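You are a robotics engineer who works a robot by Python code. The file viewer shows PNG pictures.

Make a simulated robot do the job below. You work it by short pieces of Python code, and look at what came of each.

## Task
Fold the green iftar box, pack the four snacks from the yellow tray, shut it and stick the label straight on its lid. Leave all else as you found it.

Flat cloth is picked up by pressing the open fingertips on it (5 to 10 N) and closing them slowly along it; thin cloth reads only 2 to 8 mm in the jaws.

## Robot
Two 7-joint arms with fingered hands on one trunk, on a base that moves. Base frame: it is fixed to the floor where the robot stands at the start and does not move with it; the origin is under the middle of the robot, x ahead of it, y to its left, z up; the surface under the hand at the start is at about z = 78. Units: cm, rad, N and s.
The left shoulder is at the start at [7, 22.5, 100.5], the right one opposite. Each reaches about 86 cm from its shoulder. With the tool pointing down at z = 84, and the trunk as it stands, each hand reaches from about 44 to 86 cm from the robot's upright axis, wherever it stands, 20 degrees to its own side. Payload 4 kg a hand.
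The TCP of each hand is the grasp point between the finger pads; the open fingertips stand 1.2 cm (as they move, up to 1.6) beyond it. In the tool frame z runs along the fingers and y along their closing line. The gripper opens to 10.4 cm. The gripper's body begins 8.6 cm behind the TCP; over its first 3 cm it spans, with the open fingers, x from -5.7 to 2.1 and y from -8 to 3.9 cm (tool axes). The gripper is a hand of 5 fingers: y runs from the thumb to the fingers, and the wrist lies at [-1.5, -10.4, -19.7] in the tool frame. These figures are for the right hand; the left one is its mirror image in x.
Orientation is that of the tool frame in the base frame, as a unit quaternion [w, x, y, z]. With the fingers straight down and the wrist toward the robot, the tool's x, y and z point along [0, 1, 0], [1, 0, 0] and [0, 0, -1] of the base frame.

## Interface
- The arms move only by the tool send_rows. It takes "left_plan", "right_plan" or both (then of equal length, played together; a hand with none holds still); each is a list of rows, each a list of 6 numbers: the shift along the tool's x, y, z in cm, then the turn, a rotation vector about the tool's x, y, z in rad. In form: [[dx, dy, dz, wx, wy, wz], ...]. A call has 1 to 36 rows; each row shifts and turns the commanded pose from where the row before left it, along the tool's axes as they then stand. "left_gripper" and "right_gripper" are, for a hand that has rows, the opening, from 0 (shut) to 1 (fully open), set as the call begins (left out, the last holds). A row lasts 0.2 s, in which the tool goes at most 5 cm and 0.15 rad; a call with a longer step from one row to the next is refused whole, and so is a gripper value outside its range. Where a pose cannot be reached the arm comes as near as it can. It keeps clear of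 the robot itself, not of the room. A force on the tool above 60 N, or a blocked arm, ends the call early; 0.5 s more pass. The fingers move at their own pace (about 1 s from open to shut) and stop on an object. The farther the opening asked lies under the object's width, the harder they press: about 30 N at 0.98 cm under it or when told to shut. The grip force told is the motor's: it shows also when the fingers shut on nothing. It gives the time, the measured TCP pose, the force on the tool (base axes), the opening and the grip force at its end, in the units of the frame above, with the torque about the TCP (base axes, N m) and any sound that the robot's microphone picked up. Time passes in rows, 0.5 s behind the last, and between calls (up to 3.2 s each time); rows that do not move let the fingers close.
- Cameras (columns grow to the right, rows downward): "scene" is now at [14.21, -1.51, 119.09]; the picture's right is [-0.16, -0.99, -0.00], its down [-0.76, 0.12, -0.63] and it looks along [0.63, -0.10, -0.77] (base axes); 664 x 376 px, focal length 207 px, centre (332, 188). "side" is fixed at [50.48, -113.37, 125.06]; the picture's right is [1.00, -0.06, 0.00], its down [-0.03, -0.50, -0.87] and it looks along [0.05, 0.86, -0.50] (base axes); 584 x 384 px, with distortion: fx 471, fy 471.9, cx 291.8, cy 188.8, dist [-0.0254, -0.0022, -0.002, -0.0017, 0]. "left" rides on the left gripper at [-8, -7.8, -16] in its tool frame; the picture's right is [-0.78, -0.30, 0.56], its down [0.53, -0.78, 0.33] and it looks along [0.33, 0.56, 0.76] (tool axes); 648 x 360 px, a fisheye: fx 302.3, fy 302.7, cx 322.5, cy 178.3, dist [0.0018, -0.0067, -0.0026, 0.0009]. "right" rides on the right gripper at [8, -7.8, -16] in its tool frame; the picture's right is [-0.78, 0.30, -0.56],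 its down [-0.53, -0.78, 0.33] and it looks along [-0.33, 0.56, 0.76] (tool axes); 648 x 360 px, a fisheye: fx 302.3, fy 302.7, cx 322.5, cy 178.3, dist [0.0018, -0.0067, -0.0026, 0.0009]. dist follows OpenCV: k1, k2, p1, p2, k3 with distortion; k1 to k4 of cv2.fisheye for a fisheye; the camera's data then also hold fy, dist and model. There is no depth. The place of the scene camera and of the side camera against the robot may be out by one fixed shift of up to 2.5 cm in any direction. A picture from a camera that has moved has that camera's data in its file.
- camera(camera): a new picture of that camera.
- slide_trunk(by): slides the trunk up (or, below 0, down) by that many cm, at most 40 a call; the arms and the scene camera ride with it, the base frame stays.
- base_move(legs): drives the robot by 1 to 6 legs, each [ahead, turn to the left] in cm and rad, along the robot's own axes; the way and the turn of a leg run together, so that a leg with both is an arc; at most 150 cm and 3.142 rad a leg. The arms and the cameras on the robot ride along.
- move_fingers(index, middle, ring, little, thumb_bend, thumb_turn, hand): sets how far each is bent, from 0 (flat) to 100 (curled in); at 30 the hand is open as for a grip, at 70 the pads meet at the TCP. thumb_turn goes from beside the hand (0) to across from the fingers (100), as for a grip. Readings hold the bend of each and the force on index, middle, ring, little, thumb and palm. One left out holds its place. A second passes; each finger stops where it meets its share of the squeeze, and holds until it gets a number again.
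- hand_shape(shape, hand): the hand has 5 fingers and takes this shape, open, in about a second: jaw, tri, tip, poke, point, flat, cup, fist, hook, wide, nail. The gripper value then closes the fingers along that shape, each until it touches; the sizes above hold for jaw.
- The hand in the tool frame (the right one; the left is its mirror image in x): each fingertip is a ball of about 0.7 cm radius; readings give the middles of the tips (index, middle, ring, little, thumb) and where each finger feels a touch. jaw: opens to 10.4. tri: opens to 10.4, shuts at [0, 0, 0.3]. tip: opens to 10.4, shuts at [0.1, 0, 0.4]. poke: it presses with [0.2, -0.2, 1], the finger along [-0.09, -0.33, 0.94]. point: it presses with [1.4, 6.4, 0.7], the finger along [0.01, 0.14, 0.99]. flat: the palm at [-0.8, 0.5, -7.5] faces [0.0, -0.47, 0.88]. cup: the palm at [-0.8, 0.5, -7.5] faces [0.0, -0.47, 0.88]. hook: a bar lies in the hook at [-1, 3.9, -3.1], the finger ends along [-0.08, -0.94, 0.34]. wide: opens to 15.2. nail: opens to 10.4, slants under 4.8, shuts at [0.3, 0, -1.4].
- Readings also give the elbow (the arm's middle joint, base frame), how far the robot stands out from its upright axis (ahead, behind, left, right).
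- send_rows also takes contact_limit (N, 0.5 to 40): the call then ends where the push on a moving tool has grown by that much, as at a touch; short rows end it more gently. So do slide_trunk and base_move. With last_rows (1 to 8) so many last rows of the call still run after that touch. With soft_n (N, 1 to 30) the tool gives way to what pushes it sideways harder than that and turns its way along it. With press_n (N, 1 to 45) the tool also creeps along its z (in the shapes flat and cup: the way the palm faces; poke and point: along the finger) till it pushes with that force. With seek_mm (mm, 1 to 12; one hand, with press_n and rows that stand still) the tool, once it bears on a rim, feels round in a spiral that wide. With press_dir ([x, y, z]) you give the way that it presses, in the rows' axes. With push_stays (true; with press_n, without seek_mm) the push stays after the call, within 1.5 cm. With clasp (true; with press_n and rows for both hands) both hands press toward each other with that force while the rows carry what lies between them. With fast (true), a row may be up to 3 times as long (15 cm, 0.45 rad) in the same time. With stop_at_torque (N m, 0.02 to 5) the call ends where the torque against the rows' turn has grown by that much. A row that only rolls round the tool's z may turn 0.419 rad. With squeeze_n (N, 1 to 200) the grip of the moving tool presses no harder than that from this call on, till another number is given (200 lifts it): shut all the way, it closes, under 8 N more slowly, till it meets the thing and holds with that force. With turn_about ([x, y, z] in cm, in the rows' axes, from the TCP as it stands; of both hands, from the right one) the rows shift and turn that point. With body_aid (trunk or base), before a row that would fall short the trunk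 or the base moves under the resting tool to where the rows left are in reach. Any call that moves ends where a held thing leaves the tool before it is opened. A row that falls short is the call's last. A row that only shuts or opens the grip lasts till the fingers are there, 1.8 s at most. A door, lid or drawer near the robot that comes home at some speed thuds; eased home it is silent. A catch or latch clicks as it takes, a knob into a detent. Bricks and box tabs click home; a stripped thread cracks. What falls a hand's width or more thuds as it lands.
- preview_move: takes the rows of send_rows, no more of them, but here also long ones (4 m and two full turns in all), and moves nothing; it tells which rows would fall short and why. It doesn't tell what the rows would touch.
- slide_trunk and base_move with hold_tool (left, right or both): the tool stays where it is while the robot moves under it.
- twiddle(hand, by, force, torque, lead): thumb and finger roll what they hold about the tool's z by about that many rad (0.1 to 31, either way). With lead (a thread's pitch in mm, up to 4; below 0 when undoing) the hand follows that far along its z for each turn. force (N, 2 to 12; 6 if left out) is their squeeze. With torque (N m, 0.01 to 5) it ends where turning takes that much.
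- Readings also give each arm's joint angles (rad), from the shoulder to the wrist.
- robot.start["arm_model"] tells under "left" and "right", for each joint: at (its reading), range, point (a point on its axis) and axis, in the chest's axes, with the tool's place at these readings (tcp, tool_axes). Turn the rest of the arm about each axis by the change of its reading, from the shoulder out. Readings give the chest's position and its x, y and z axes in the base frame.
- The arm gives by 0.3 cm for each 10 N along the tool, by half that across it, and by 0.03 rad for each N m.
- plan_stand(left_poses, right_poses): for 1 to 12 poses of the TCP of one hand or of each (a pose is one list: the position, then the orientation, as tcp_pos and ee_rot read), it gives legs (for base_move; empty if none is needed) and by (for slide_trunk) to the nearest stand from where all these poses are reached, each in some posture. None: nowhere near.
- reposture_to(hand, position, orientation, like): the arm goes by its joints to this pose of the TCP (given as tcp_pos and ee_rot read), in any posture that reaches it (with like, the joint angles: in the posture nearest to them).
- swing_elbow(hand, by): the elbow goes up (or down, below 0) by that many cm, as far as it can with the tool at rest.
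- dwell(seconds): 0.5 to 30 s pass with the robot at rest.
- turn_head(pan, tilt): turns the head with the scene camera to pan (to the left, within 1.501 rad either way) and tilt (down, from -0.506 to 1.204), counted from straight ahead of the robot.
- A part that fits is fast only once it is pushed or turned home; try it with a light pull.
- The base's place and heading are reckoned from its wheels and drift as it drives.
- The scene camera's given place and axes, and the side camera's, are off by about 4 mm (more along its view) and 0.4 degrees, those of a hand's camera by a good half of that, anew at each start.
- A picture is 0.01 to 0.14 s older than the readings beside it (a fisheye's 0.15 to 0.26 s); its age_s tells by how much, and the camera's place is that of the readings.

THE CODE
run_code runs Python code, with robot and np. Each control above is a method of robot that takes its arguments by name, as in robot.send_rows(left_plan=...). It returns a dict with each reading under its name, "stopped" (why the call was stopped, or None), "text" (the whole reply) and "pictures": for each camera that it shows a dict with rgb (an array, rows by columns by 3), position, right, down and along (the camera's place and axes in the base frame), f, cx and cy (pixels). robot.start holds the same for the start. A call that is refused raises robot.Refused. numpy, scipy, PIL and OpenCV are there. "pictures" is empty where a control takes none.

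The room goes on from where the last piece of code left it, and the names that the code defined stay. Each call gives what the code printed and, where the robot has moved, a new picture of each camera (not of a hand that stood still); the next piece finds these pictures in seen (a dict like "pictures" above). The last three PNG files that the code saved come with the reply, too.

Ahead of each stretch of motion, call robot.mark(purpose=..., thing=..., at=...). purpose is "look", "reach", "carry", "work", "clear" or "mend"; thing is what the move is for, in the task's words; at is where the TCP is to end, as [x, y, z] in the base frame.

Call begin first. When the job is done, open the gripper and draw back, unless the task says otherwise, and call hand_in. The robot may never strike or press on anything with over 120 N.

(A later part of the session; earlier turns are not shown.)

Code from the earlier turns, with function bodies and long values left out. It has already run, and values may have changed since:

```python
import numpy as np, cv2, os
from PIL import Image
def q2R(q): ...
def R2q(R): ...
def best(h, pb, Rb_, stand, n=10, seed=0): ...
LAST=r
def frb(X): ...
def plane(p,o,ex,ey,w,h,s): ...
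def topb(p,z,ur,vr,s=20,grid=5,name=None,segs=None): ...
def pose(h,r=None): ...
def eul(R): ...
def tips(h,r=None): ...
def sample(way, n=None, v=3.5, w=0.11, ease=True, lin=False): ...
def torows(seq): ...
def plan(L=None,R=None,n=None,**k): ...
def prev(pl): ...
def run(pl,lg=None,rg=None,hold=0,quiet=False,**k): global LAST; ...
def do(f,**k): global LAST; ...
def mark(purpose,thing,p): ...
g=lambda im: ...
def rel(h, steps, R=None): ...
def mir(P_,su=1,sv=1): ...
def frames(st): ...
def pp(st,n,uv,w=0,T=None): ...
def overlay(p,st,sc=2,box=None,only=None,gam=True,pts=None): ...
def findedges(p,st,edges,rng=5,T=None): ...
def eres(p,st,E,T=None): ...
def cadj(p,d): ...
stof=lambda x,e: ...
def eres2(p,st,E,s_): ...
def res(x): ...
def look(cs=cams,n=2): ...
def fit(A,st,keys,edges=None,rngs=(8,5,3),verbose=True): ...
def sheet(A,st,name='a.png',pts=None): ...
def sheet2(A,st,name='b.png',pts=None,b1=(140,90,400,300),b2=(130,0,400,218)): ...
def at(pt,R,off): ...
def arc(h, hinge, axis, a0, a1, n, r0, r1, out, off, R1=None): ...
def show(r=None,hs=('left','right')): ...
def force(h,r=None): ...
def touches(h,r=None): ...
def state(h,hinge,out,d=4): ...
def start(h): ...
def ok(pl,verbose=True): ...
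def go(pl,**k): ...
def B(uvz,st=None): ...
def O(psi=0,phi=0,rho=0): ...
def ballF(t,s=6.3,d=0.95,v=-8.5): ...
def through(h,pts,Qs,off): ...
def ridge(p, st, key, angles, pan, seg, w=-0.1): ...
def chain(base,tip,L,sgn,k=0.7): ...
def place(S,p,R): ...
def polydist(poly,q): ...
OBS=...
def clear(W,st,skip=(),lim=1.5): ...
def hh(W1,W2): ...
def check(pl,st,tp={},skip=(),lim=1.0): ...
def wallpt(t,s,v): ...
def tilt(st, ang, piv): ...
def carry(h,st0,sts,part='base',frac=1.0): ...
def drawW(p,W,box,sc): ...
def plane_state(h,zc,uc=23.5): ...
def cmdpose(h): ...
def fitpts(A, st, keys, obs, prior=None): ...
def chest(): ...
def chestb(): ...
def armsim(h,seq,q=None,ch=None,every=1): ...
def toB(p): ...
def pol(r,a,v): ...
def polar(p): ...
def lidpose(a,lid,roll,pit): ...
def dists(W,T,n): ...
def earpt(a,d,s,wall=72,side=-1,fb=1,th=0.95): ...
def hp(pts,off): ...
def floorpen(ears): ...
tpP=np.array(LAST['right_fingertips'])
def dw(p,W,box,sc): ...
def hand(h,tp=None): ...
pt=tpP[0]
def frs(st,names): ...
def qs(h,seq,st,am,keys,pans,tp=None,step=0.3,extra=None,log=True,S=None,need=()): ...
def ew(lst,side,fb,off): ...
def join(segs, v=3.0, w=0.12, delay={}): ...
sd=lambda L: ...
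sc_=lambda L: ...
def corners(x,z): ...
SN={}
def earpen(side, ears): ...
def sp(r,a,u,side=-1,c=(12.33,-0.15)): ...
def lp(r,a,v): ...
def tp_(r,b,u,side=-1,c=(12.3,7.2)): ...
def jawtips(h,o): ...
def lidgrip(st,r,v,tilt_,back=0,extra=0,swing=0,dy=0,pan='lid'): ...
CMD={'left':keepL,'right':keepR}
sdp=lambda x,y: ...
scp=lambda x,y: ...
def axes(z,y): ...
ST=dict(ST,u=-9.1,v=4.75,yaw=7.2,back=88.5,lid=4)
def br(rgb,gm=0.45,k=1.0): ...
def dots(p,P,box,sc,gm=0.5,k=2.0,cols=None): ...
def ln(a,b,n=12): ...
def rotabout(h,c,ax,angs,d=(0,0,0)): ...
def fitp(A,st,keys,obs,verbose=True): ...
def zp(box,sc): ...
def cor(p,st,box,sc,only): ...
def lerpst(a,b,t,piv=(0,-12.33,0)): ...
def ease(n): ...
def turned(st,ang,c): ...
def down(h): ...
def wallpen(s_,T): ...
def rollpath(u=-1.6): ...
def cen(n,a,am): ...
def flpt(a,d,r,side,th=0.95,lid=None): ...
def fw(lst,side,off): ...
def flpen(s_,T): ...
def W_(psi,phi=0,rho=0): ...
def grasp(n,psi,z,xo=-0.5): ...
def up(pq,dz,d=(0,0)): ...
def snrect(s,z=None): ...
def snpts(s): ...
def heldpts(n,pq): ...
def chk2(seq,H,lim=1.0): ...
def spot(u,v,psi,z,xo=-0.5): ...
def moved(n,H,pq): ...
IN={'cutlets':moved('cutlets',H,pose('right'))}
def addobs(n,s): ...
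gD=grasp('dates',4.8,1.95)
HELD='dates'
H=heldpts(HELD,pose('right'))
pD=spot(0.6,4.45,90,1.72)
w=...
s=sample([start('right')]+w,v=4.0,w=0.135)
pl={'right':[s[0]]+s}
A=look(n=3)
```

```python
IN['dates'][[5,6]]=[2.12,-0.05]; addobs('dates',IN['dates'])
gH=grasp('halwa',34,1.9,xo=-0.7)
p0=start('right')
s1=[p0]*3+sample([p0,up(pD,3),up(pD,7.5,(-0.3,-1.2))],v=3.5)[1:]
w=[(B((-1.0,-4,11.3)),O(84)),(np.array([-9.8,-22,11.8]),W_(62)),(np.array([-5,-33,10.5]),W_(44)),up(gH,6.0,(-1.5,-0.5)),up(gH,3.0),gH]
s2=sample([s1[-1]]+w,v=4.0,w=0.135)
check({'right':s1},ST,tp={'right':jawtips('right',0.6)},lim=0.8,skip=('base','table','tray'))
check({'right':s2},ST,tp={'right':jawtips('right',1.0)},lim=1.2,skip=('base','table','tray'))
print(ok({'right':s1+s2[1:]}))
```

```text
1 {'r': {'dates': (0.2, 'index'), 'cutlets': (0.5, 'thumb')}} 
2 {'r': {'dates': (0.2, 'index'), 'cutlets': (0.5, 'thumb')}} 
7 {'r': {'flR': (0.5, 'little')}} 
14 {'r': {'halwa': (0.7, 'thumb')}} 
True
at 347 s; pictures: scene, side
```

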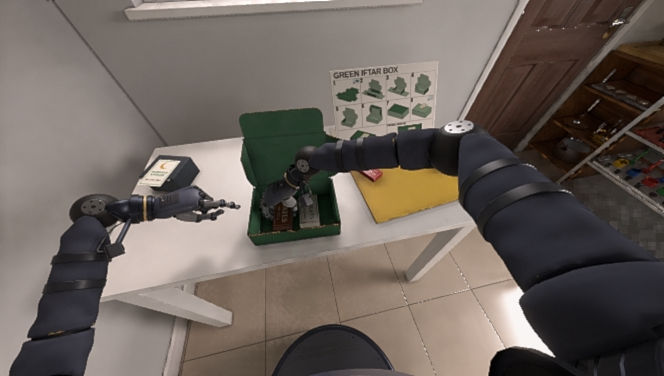

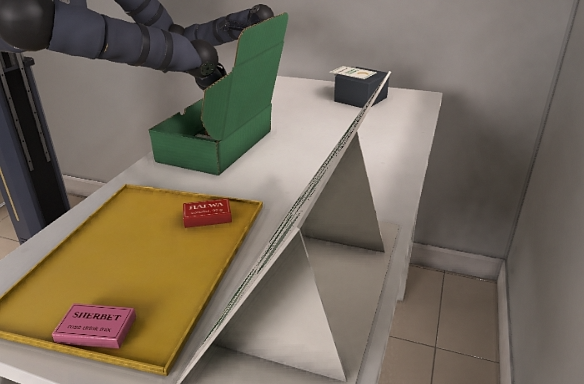

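```python
w=[(B((-1.5,-4,11.3)),O(85)),(np.array([-11,-22,11.8]),W_(66)),(np.array([-7.5,-33.5,10]),W_(46)),up(gH,5.6,(-2.0,-0.5)),up(gH,3.0),gH]
s2=sample([s1[-1]]+w,v=4.0,w=0.135)
check({'right':s2},ST,tp={'right':jawtips('right',1.0)},lim=1.2,skip=('base','table','tray'))
mark('clear','dates',s1[-1][0])
r=go({'right':s1},rg=0.6,quiet=True)
mark('reach','halwa',gH[0])
r=go({'right':s2},rg=1.0)
A=look(n=3)
Image.fromarray(dots(A['right'],[snpts(SN['halwa'])],(0,0,648,360),2,0.8,1.1)).save('a.png')
```

```text
15 {'r': {'halwa': (0.7, 'thumb')}} 
t: 352.8
right p [  4.97 -34.05   1.86] eul [34.   0.1 -0.2] F [0.5 0.3 0. ] w 9.59 ff [0.0, 0.1, 0.1, 0.0, 0.1, 0.0] q [1.53, 0.74, -2.05, 1.33, 1.69, -0.42, -0.04] el [-27. -54.  36.]
   tips [[9.59, -30.26, 1.64], [10.53, -31.81, 1.4], [11.36, -32.99, 1.82], [12.14, -34.46, 3.79], [0.01, -37.44, 1.8]] touch {}
at 354 s; pictures: scene, right, side, a.png
```

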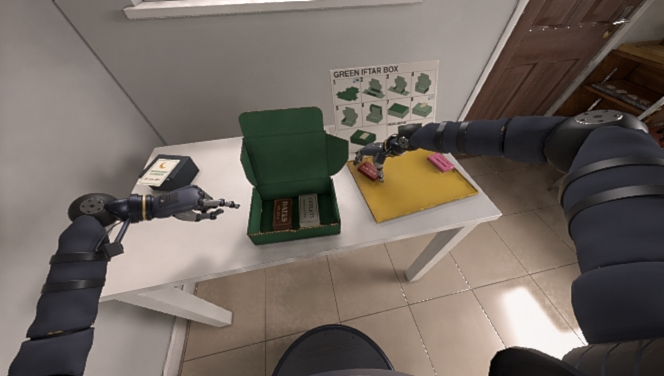

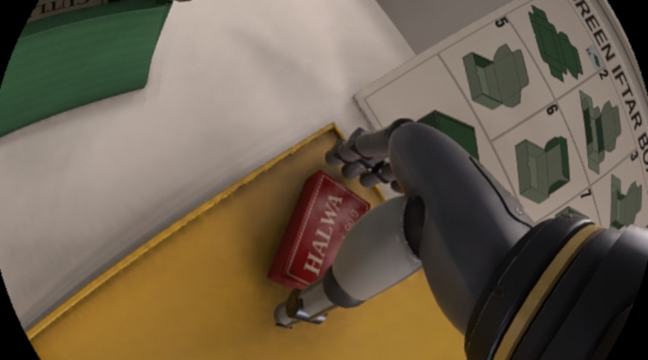

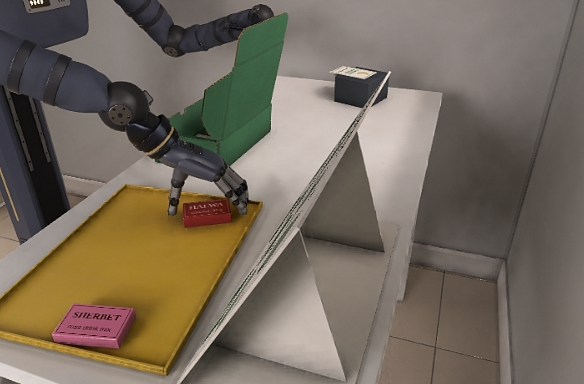

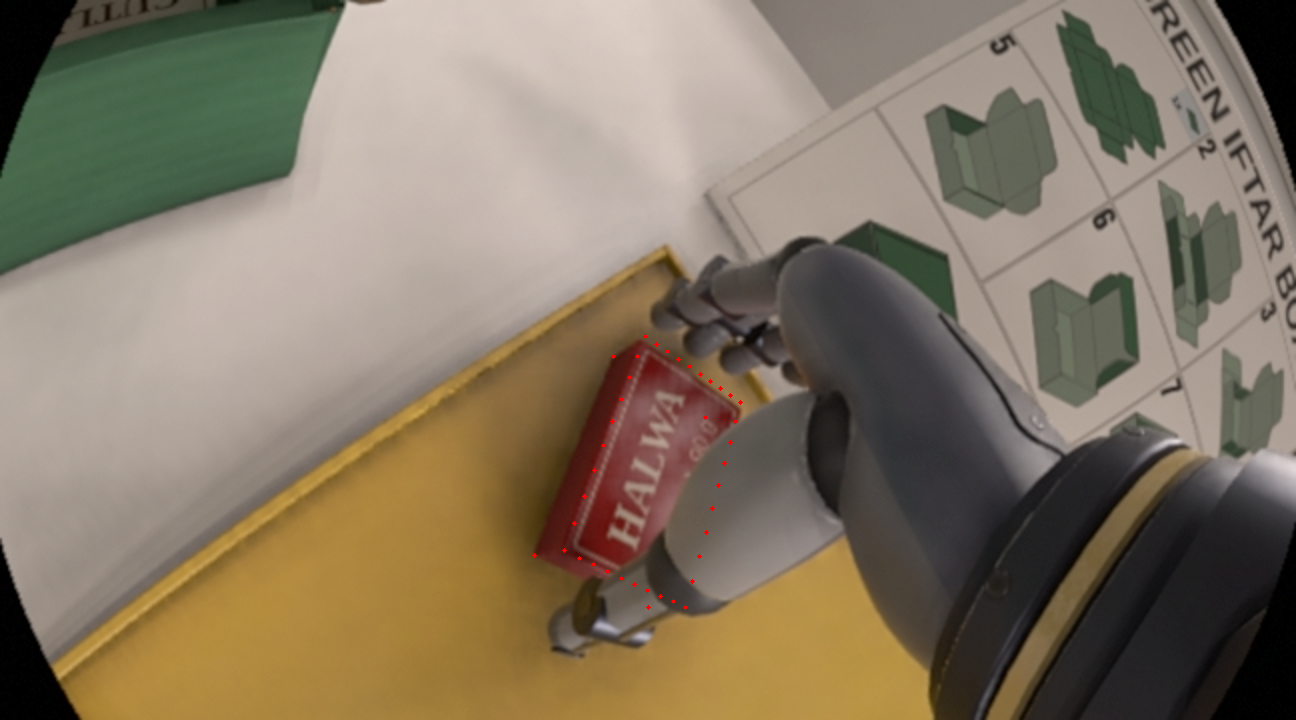

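```python
r=run(rel('right',[(0,0,0)]),rg=0,squeeze_n=10)
HELD='halwa'; H=heldpts(HELD,pose('right')); print(H[:8].mean(0))
pH=spot(0.2,4.5,0,3.9,xo=-0.7)
w=[up(gH,3),(np.array([-1,-35.3,8.5]),W_(30)),(np.array([-9.5,-29,11.5]),W_(20)),(np.array([-11,-17,12]),W_(10)),(B((-1.2,1,11.8)),O(2)),up(pH,5.5,(-0.2,-0.5)),up(pH,2.5),pH]
s=sample([start('right')]+w,v=4.0,w=0.135); pl={'right':[s[0]]+s}
check(pl,ST,lim=1.2,skip=('base','table','tray',HELD)); chk2(pl['right'],H)
check({'right':[pH,pH]},ST,tp={'right':jawtips('right',0.88)},lim=1.5,skip=('base','table','tray',HELD))
print(len(pl['right']),ok(pl))
```

```text
t: 357.3
right p [  4.98 -34.05   1.87] eul [34.   0.2 -0.3] F [ 0.1 -0.1 -0.1] w 7.87 ff [0.0, 0.5, 1.0, 0.0, 1.8, 0.1] q [1.53, 0.74, -2.05, 1.33, 1.69, -0.42, -0.03] el [-27. -54.  36.]
   tips [[8.45, -30.99, 1.49], [9.24, -32.55, 1.53], [10.04, -33.92, 1.99], [10.29, -35.52, 2.97], [0.9, -36.81, 1.6]] touch {1: [8.65, -32.86, 1.6], 2: [9.62, -34.18, 1.8], 4: [1.46, -36.47, 1.69]}
[-0.67334511 -0.23369366  0.64987994]
17 {'r': {'dates': (0.7, 'index')}} 
 held 17 {'dates': 0.0}
1 {'r': {'back': (1.3, 'middle'), 'lid': (1.4, 'middle'), 'dates': (0.7, 'middle')}} 
18 True
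at 357 s; pictures: scene, right, side
```

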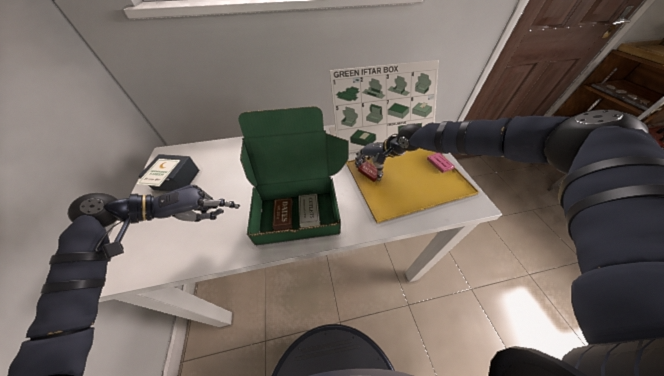

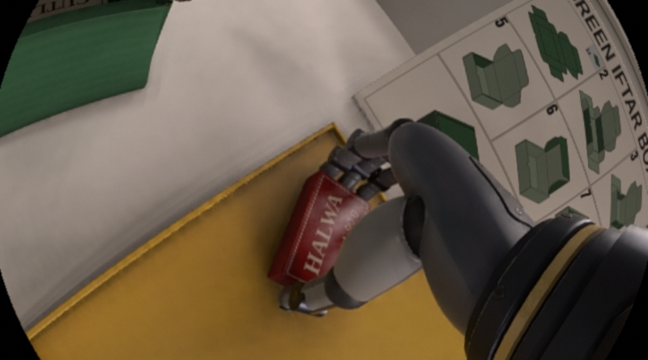

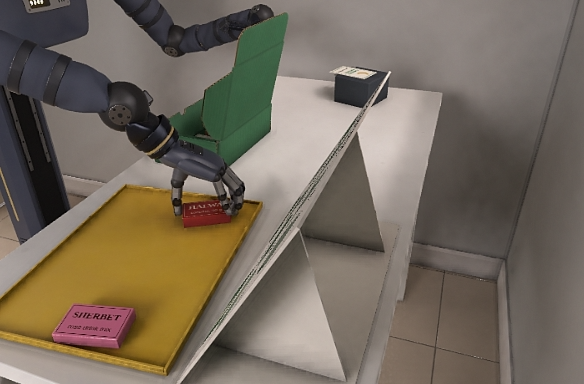

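```python
pH=spot(0.45,4.5,0,3.9,xo=-0.7)
w=[up(gH,3),(np.array([-1,-35.3,8.5]),W_(30)),(np.array([-9.5,-29,11.5]),W_(20)),(np.array([-11,-17,12]),W_(10)),(B((-1.2,1,11.8)),O(2)),up(pH,5.5,(-0.2,-0.5)),up(pH,2.5),pH]
s=sample([start('right')]+w,v=4.0,w=0.135); pl={'right':[s[0]]*3+s}
mark('carry','halwa',pH[0])
r=go(pl)
A=look(n=3)
IN['halwa']=moved('halwa',H,pose('right')); print(IN['halwa'], toB([*IN['halwa'][:2],0]))
Image.fromarray(np.vstack([dots(A[c],[snpts(s) for s in IN.values()],(0,0,648,360),2,0.6,1.3) for c in ('right','left')])).save('a.png')
```

```text
t: 361.6
right p [-8.18 -2.17  3.86] eul [-0.1  0.1  0.1] F [-0.1 -0.6 -0.2] w 7.53 ff [4.1, 2.3, 2.2, 0.0, 8.8, 0.0] q [1.48, 0.04, -1.93, 1.6, 0.78, -1.31, 1.82] el [-20. -33.  35.]
   tips [[-3.73, -1.6, 3.48], [-3.81, -3.32, 3.5], [-3.84, -4.88, 3.95], [-4.04, -6.35, 5.08], [-12.85, -2.27, 3.55]] touch {0: [-4.36, -1.54, 3.42], 1: [-4.28, -3.32, 3.55], 2: [-4.27, -4.91, 3.83], 4: [-12.27, -2.38, 3.59]}
[-8.41532057 -2.84657432 -0.08330422  7.97150167  4.56095555  4.2645889
  2.15287847] [0.34817042 4.66832584 0.        ]
at 362 s; pictures: scene, right, side, a.png
```

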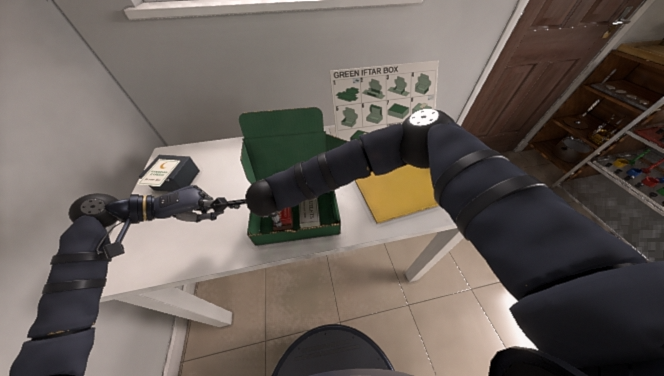

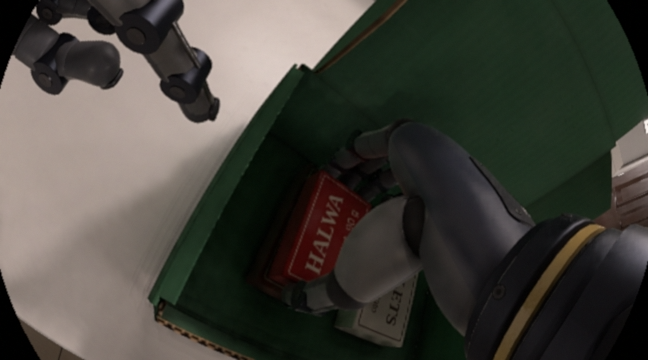

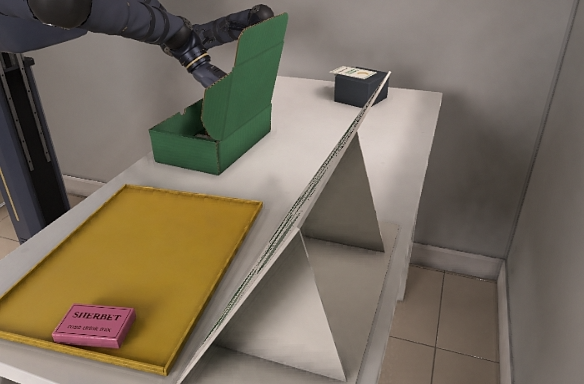

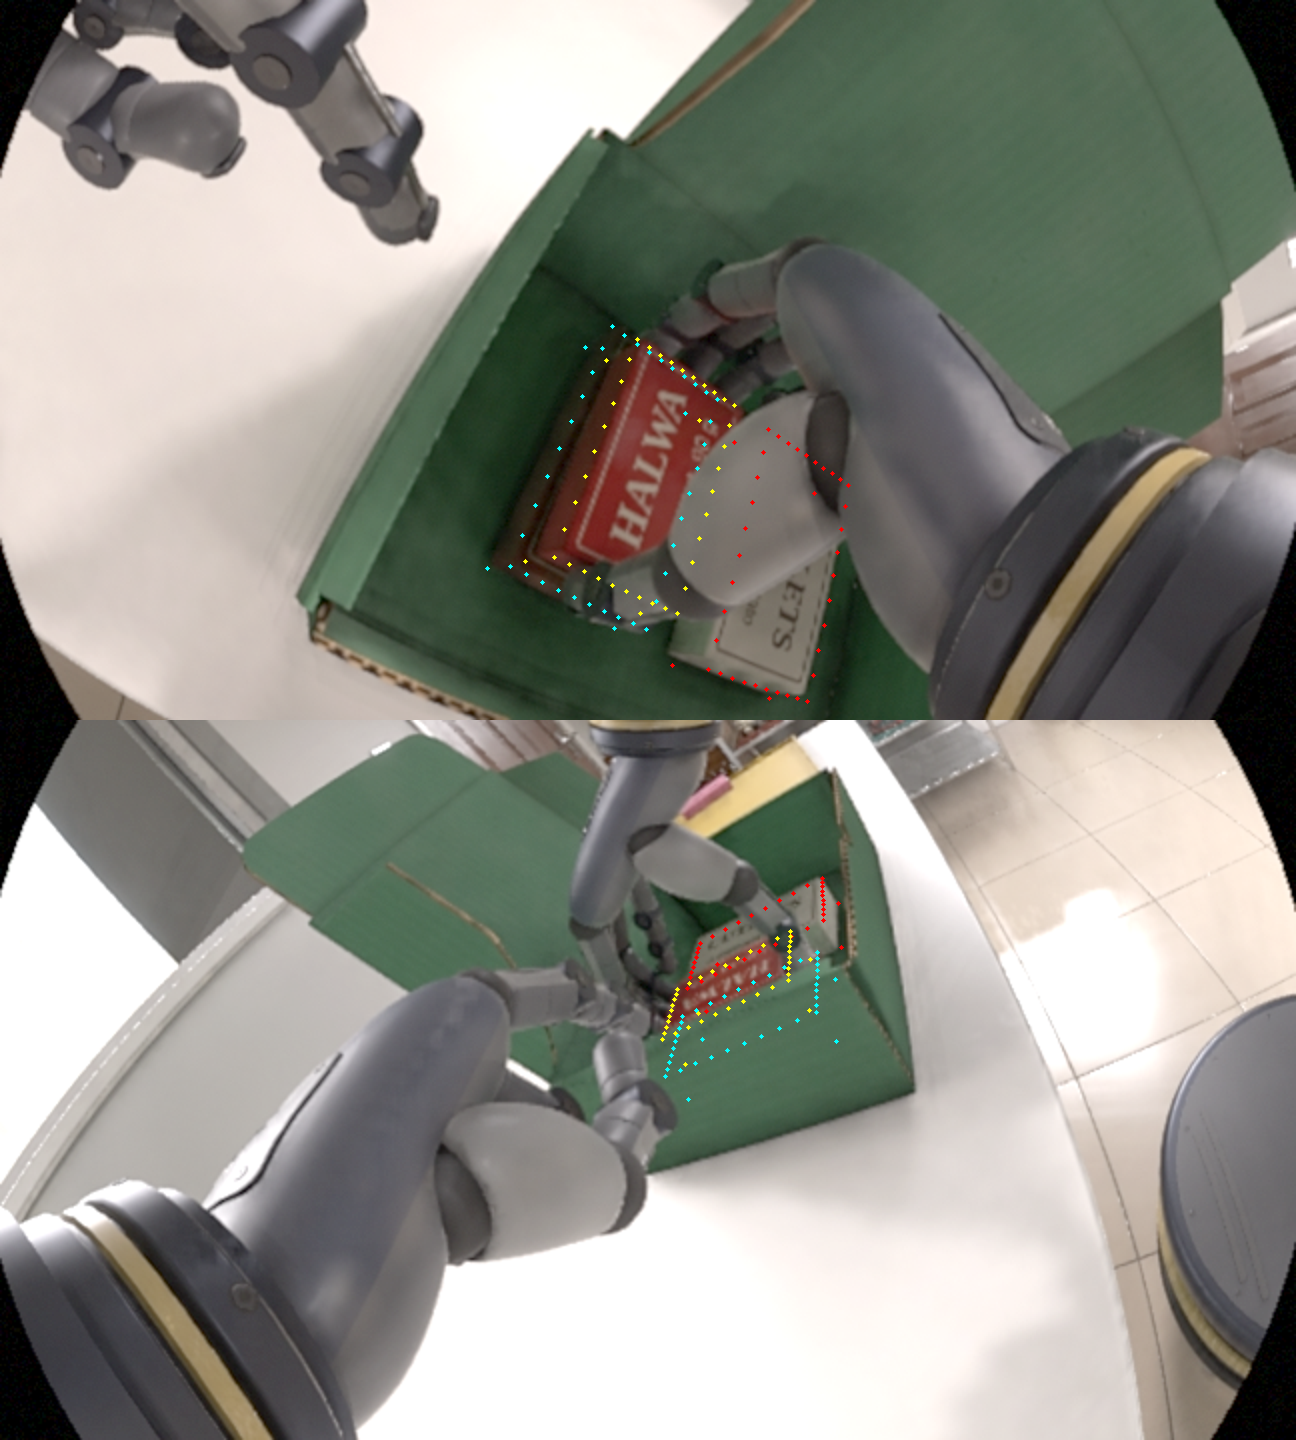

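```python
IN['halwa'][[5,6]]=[4.25,2.12]; addobs('halwa',IN['halwa'])
gS=grasp('sherbet',16.1,1.58,xo=-0.8)
p0=start('right')
s1=[p0]*3+sample([p0,up(pH,2.5),up(pH,6.3,(-0.6,-1.0))],v=3.5)[1:]
w=[(B((-2,-3,11.6)),W_(2)),(np.array([-11,-24,12]),W_(7)),(np.array([-6,-46,10.5]),W_(12)),up(gS,5.5,(-2.5,3.5)),up(gS,2.6)]
s2=sample([s1[-1]]+w,v=4.5,w=0.135)
check({'right':s1},ST,tp={'right':jawtips('right',0.88)},lim=0.8,skip=('base','table','tray'))
check({'right':s2},ST,tp={'right':jawtips('right',1.0)},lim=1.2,skip=('base','table','tray'))
print(ok({'right':s1+s2[1:]+[gS]})); q=armsim('right',s2+[gS],every=20)
```

```text
1 {'r': {'halwa': (0.4, 'thumb'), 'dates': (0.7, 'middle')}} 
2 {'r': {'halwa': (0.4, 'thumb'), 'dates': (0.7, 'middle')}} 
True
0 [1.59, 0.09, -1.85, 1.72, 0.89, -1.39, 1.79] err 0.0 sw 44.7 el [-20. -35.  39.] wr [-19.  -5.  30.]
18 [1.35, 0.94, -1.85, 0.79, 2.29, -0.62, -0.78] err 0.0 sw 60.6 el [-32. -59.  33.] wr [ -5. -66.  21.]
at 362 s; pictures: scene, side
```

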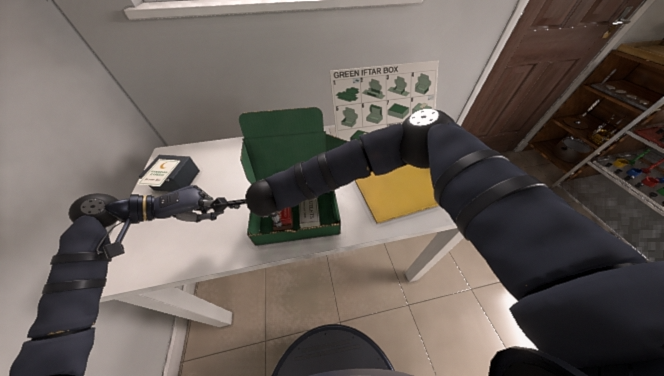

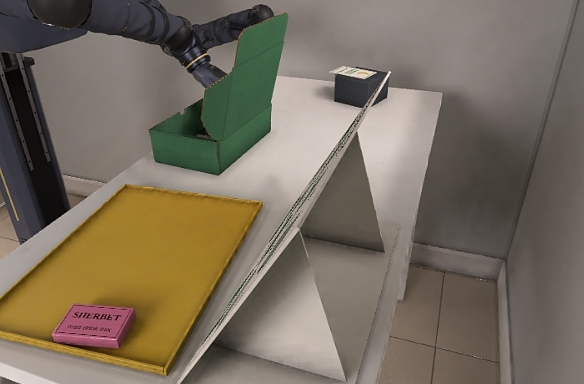

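```python
mark('clear','halwa',s1[-1][0])
r=go({'right':s1},rg=0.88,quiet=True)
mark('reach','sherbet',gS[0])
r=go({'right':s2},rg=1.0)
A=look(n=3)
TR=np.array([[*p,1.1] for p in OBS['tray'][0]]); TRp=np.vstack([np.linspace(TR[i],TR[(i+1)%4],25) for i in range(4)])
Image.fromarray(dots(A['right'],[snpts(SN['sherbet']),TRp],(0,0,648,360),2,0.8,1.1)).save('a.png')
Image.fromarray(dots(A['side'],[snpts(SN['sherbet']),tips('right')],(0,230,220,384),5,0.8,1.1)).save('b.png')
```

```text
t: 367.7
right p [  5.17 -61.78   4.28] eul [16.  -0.1 -0.2] F [-0.8 -0.  -0.6] w 10.21 ff [0.0, 0.1, 0.0, 0.0, 0.0, 0.0] q [1.39, 0.98, -1.8, 0.86, 2.17, -0.66, -0.69] el [-33. -60.  34.]
   tips [[10.64, -59.59, 3.9], [11.11, -61.19, 3.9], [11.59, -62.76, 4.24], [11.67, -64.31, 6.04], [-0.64, -63.42, 4.06]] touch {}
at 368 s; pictures: scene, right, side, a.png, b.png
```

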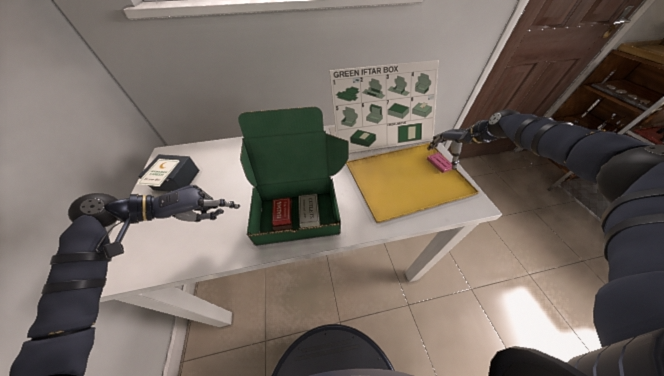

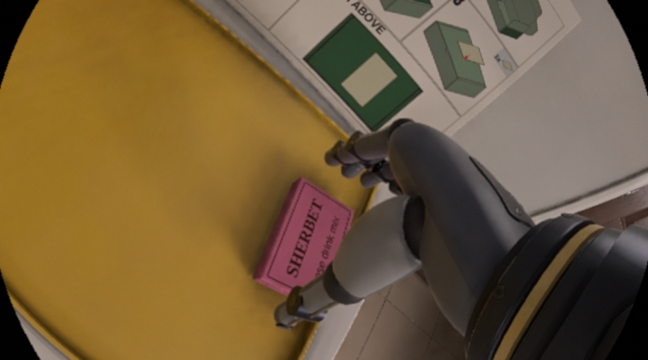

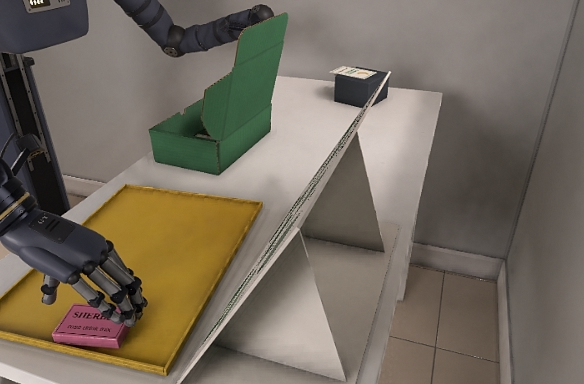

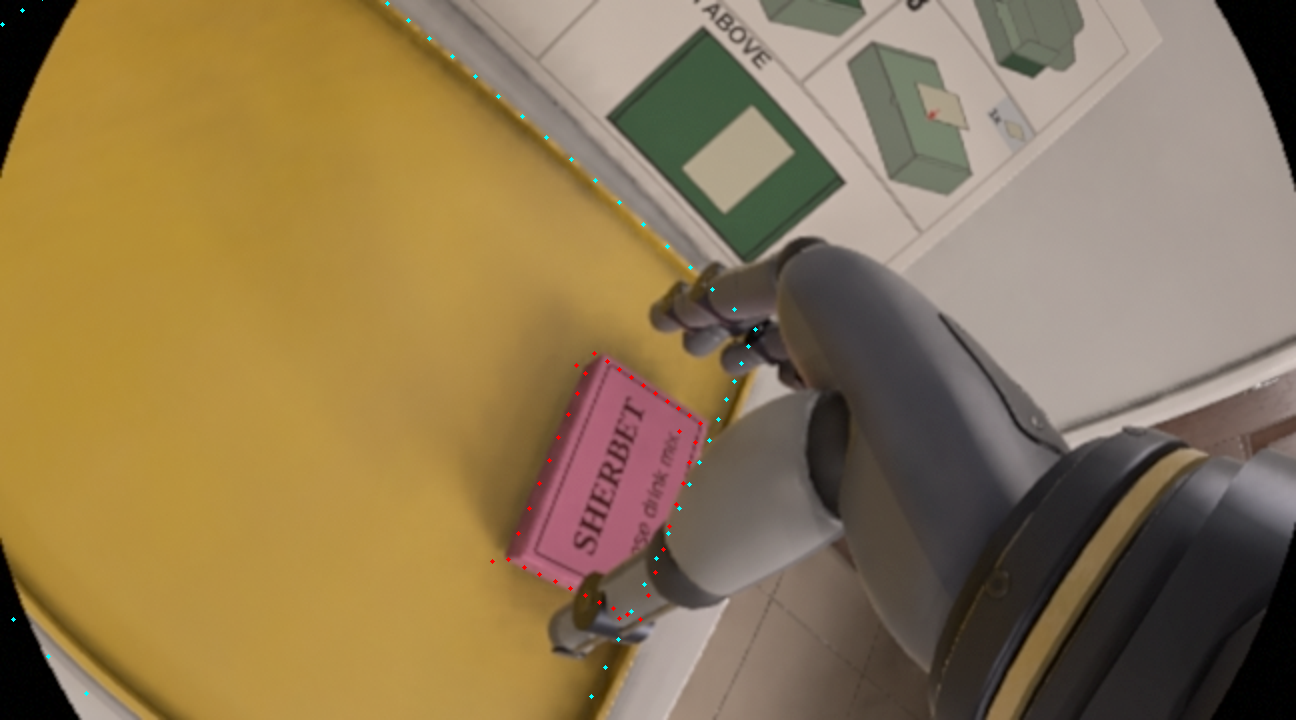

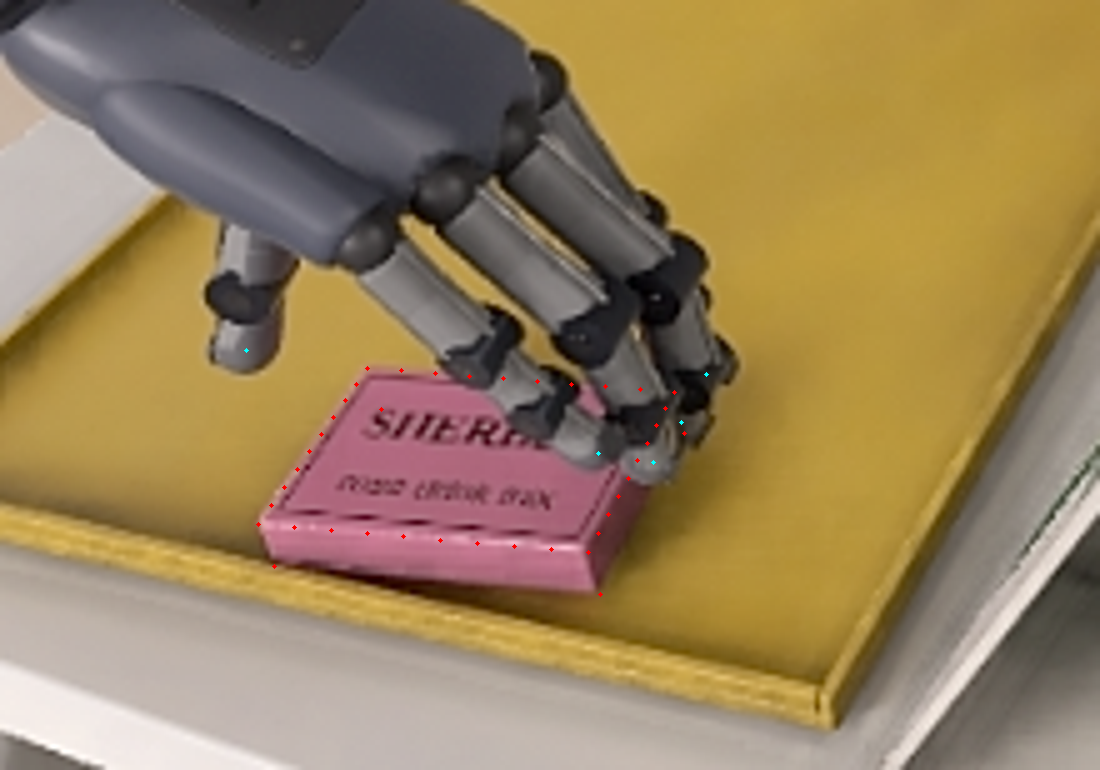

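```python
BOARD3=look(['right'],n=8)['right']
gS=up(gS,-0.05,(0.0,-0.1))
r=go(plan(R=[gS],n=3))
r=run(rel('right',[(0,0,0)]),rg=0,squeeze_n=10)
HELD='sherbet'; H=heldpts(HELD,pose('right')); print(H[:8].mean(0))
pS=spot(0.4,-3.9,0,2.2+(pose('right')[0][2]-0.27)+0.1,xo=-0.8)
w=[up(gS,3),(np.array([-1,-54,8]),W_(14)),(np.array([-9.5,-35,11.3]),W_(9)),(np.array([-11,-21,11.8]),W_(4)),(B((-1.2,-5.5,11.3)),O(1)),up(pS,5.5,(-0.2,-0.3)),up(pS,2.5),pS]
s=sample([start('right')]+w,v=4.2,w=0.135); pl={'right':[s[0]]*3+s}
check(pl,ST,lim=1.2,skip=('base','table','tray',HELD)); chk2(pl['right'],H)
check({'right':[pS,pS]},ST,tp={'right':jawtips('right',0.92)},lim=1.5,skip=('base','table','tray',HELD))
print(len(pl['right']),ok(pl))
```

```text
t: 368.8
right p [  5.2  -61.76   1.57] eul [16.  -0.  -0.4] F [-0.4  0.4 -0.2] w 10.21 ff [0.0, 0.0, 0.1, 0.0, 0.0, 0.1] q [1.31, 0.95, -1.76, 0.8, 2.2, -0.64, -0.75] el [-32. -59.  33.]
   tips [[10.67, -59.56, 1.19], [11.14, -61.17, 1.19], [11.62, -62.73, 1.53], [11.7, -64.28, 3.35], [-0.61, -63.4, 1.34]] touch {}
t: 369.9
right p [  5.21 -61.76   1.58] eul [16.  -0.  -0.4] F [ 0. -0. -0.] w 8.23 ff [0.0, 1.1, 0.1, 0.0, 1.1, 0.0] q [1.31, 0.95, -1.76, 0.8, 2.2, -0.64, -0.75] el [-32. -59.  33.]
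   tips [[9.59, -59.88, 1.21], [9.81, -61.58, 1.15], [10.36, -63.11, 1.63], [9.73, -64.77, 2.85], [0.13, -63.22, 1.38]] touch {1: [9.25, -61.71, 1.17], 4: [0.76, -63.03, 1.66]}
[-0.73371594 -0.2104549   0.57882361]
21 {'r': {'cutlets': (0.2, 'middle')}} 
 held 21 {'cutlets': 0.0}
1 {'r': {'back': (0.9, 'middle'), 'lid': (1.1, 'middle'), 'cutlets': (0.2, 'middle')}} 
22 True
at 370 s; pictures: scene, right, side
```

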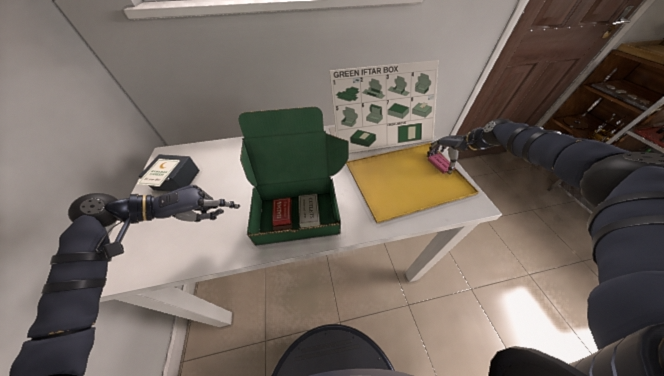

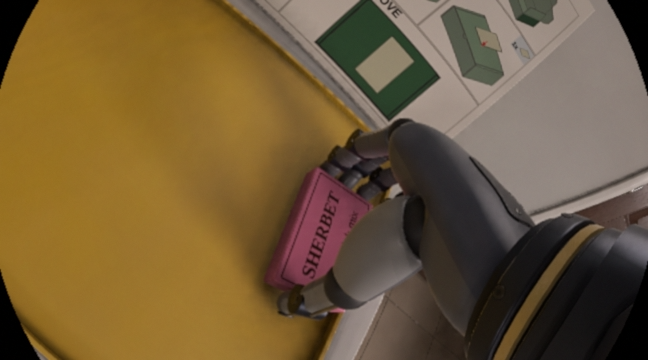

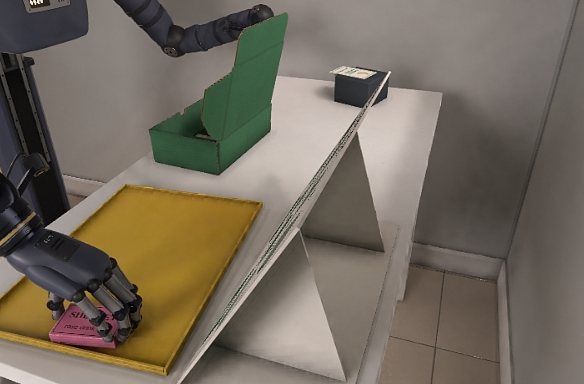

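```python
pl={'right':[s[0]]*5+s[1:]}
mark('carry','sherbet',pS[0])
r=go(pl)
A=look(n=3)
IN['sherbet']=moved('sherbet',H,pose('right')); print(IN['sherbet'], toB([*IN['sherbet'][:2],0]))
Image.fromarray(np.vstack([dots(A[c],[snpts(s) for s in IN.values()],(0,0,648,360),2,0.6,1.3) for c in ('right','left')])).save('a.png')
```

```text
t: 374.8
right p [ -8.21 -10.57   3.73] eul [-0.2  0.3 -0.2] F [-0.   0.3  1.5] w 8.0 ff [4.6, 3.5, 1.9, 0.1, 9.9, 0.0] q [1.49, 0.28, -1.96, 1.81, 0.7, -1.28, 1.82] el [-21. -41.  35.]
   tips [[-3.72, -9.89, 3.35], [-3.74, -11.68, 3.33], [-3.81, -13.41, 3.77], [-4.49, -14.82, 4.79], [-13.31, -10.71, 3.4]] touch {0: [-4.23, -10.0, 3.37], 1: [-4.26, -11.64, 3.35], 2: [-4.32, -13.4, 3.81], 4: [-12.75, -10.61, 3.67]}
[ -8.41538368 -11.30960418  -0.04512155   8.47329653   5.43714282
   3.89120806   2.41372234] [ 0.41499621 -3.79444019  0.        ]
at 375 s; pictures: scene, right, side, a.png
```

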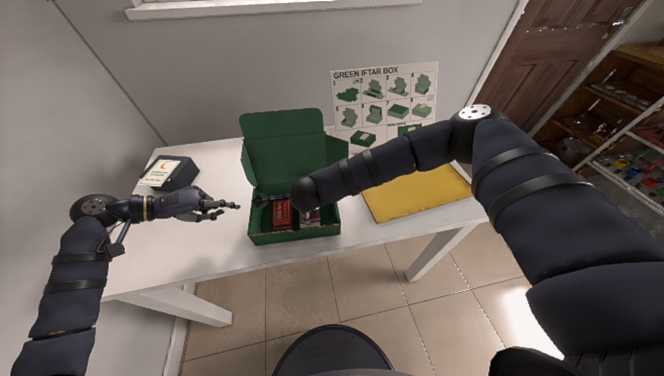

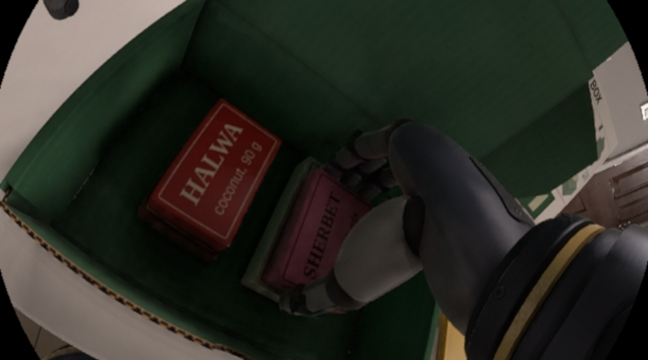

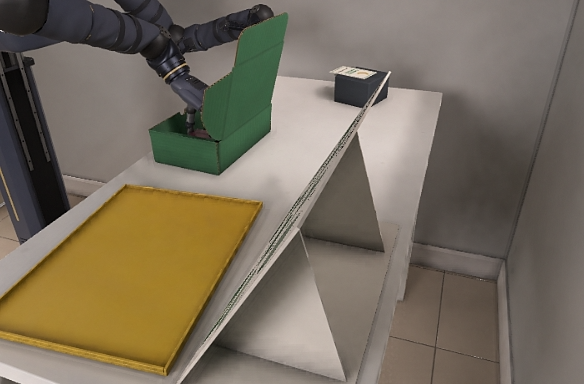

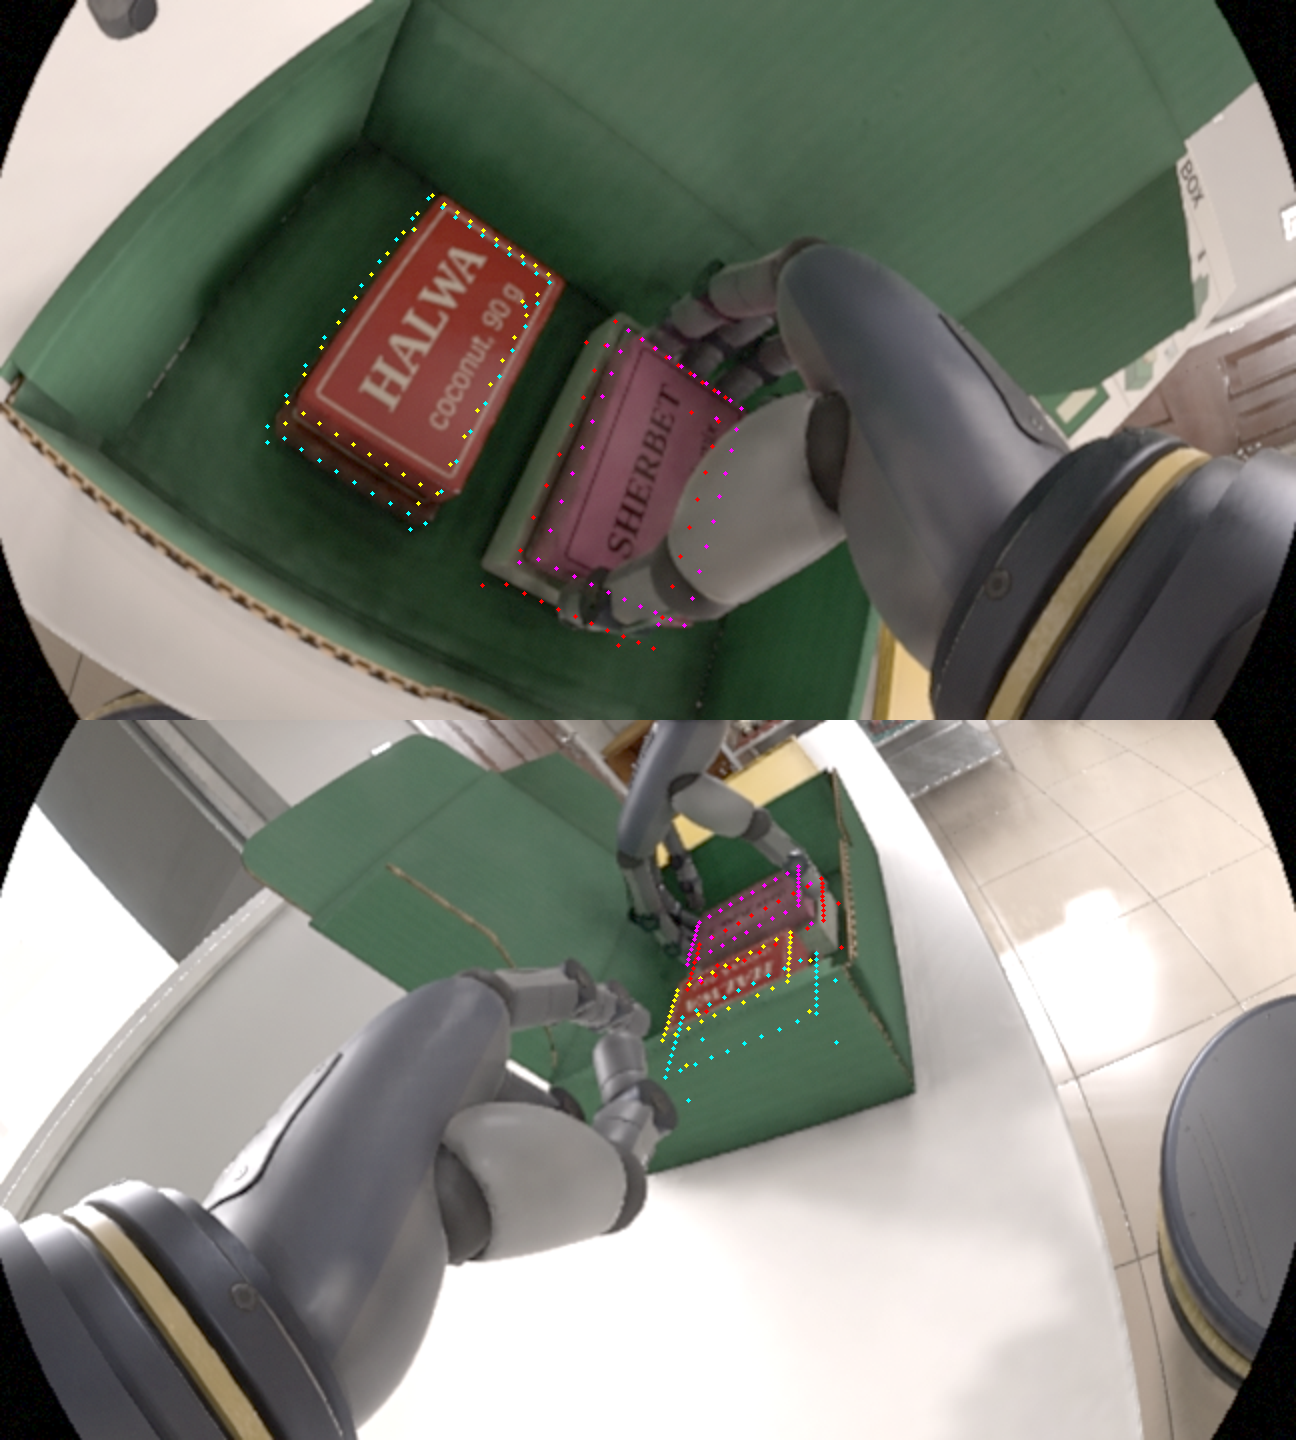

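```python
IN['sherbet'][[5,6]]=[3.75,2.25]; addobs('sherbet',IN['sherbet'])
print(LAST['left_fingertips'])
ptL2=np.array(LAST['left_fingertips'][0]); ptR2=ptL2*[-1,1,1]
hovR=hp([(6.3,-21.3,13.8,76,28,0)],pt)[0]
p0=start('right')
s1=[p0]*3+sample([p0,up(pS,2.5),up(pS,6.5,(-0.8,-0.8)),(B((-3.0,-13,12)),O(28,6)),(B((-0.5,-23,12)),O(55,18)),hovR],v=3.8,w=0.135)[1:]
CMD['left']=pose('left')
holdL=hp([(-1,12.6,9.2,-70,25,0),(-1,11.95,8.35,-70,25,0)],ptL2)
sL=sample([start('left')]+holdL,v=1.5); sL=[sL[0]]*(len(s1)-len(sL))+sL
pl={'left':sL,'right':s1}
check(pl,ST,tp={'right':jawtips('right',0.92)},lim=1.0,skip=('base','table','tray'))
fr=[(15,8.3,7.0,1.5,-13,(78,29,0)),(15,5.9,7.2,1.6,-13,(76,30,0)),(22,5.1,7.2,0.95,-9,(76,30,0)),(40,5.0,7.2,0.95,-4,(76,30,0)),(62,5.0,7.2,0.95,-4,(71,30,0)),(90,5.0,7.2,0.95,-7,(62,30,0)),(120,5.1,7.2,0.95,-11,(50,30,0)),(150,5.1,7.2,0.95,-15,(40,30,0)),(177,5.1,7.2,0.95,-20,(34,30,0))]
sF=sample([hovR]+fw(fr,-1,pt),v=2.0); LID0=-13
o,am=qs('right',sF,ST,{'flR':35},['flR','lid'],['flR','lid'],tp=tpP,extra=flpen)
q=armsim('right',s1+sF,every=5)
print(ok(pl),ok({'right':s1+sF[1:]}))
```

```text
[[-1.42, 6.24, 0.01], [0.87, -0.7, -5.72], [2.48, -0.99, -6.19], [3.73, -0.91, -6.74], [-1.68, 2.92, -2.68]]
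1 {'r': {'back': (0.9, 'middle'), 'cutlets': (0.2, 'middle'), 'sherbet': (0.3, 'index')}} 
2 {'r': {'back': (0.9, 'middle'), 'cutlets': (0.2, 'middle'), 'sherbet': (0.3, 'index')}} 
17 {'l': {'outL': (0.4, 'index'), 'topL': (0.3, 'index'), 'inL': (0.4, 'index')}} 
1 {'flR': 19, 'lid': -13} [] {}
2 {'flR': 19, 'lid': -13} [] {}
3 {'flR': 19, 'lid': -13} [] {}
4 {'flR': 19, 'lid': -13} [] {}
5 {'flR': 21, 'lid': -12} [('flR', 'index', (23.2, -17.6))] {}
6 {'flR': 34, 'lid': -5} [('flR', 'index', (22.5, -16.3))] {}
7 {'flR': 56, 'lid': -8} [('flR', 'index', (22.2, -16.6))] {}
8 {'flR': 75, 'lid': -11} [('flR', 'index', (22.0, -16.9))] {}
9 {'flR': 92, 'lid': -13} [('flR', 'index', (21.9, -17.0))] {}
10 {'flR': 106, 'lid': -15} [('flR', 'index', (21.9, -17.0))] {}
11 {'flR': 118, 'lid': -17} [('flR', 'index', (21.9, -17.1))] {}
12 {'flR': 133, 'lid': -19} [('flR', 'index', (22.0, -16.9))] {}
13 {'flR': 146, 'lid': -21} [('flR', 'index', (22.2, -16.8))] {}
14 {'flR': 159, 'lid': -22} [('flR', 'index', (22.3, -16.6))] {}
15 {'flR': 172, 'lid': -23} [('flR', 'index', (22.4, -16.5))] {}
0 [1.49, 0.28, -1.96, 1.81, 0.7, -1.28, 1.82] err 0.0 sw 42.6 el [-20. -41.  35.] wr [-19. -12.  23.]
5 [1.61, 0.35, -1.89, 1.95, 0.82, -1.34, 1.77] err 0.0 sw 39.2 el [-21. -43.  39.] wr [-20. -13.  30.]
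10 [1.75, 0.98, -2.11, 2.22, 0.64, -0.63, 1.13] err 0.0 sw 32.2 el [-33. -60.  41.] wr [-22. -33.  30.]
15 [1.83, 1.05, -2.37, 1.65, 0.04, 0.57, 1.29] err 0.0 sw 46.4 el [-35. -61.  42.] wr [-11. -50.  25.]
20 [1.63, 0.84, -2.23, 1.2, 0.14, 0.96, 1.18] err 0.0 sw 55.1 el [-29. -57.  39.] wr [ -3. -52.  23.]
25 [1.67, 0.93, -2.22, 1.53, 0.16, 0.64, 1.16] err 0.0 sw 48.9 el [-32. -59.  40.] wr [ -8. -47.  23.]
30 [1.2, 0.99, -1.62, 2.03, 0.21, -0.35, 1.12] err 0.0 sw 37.2 el [-34. -60.  31.] wr [-18. -34.  24.]
33 [1.09, 0.85, -1.51, 1.98, 0.1, -0.6, 1.22] err 0.0 sw 38.4 el [-32. -57.  28.] wr [-18. -30.  23.]
True True
at 375 s; pictures: scene, side
```

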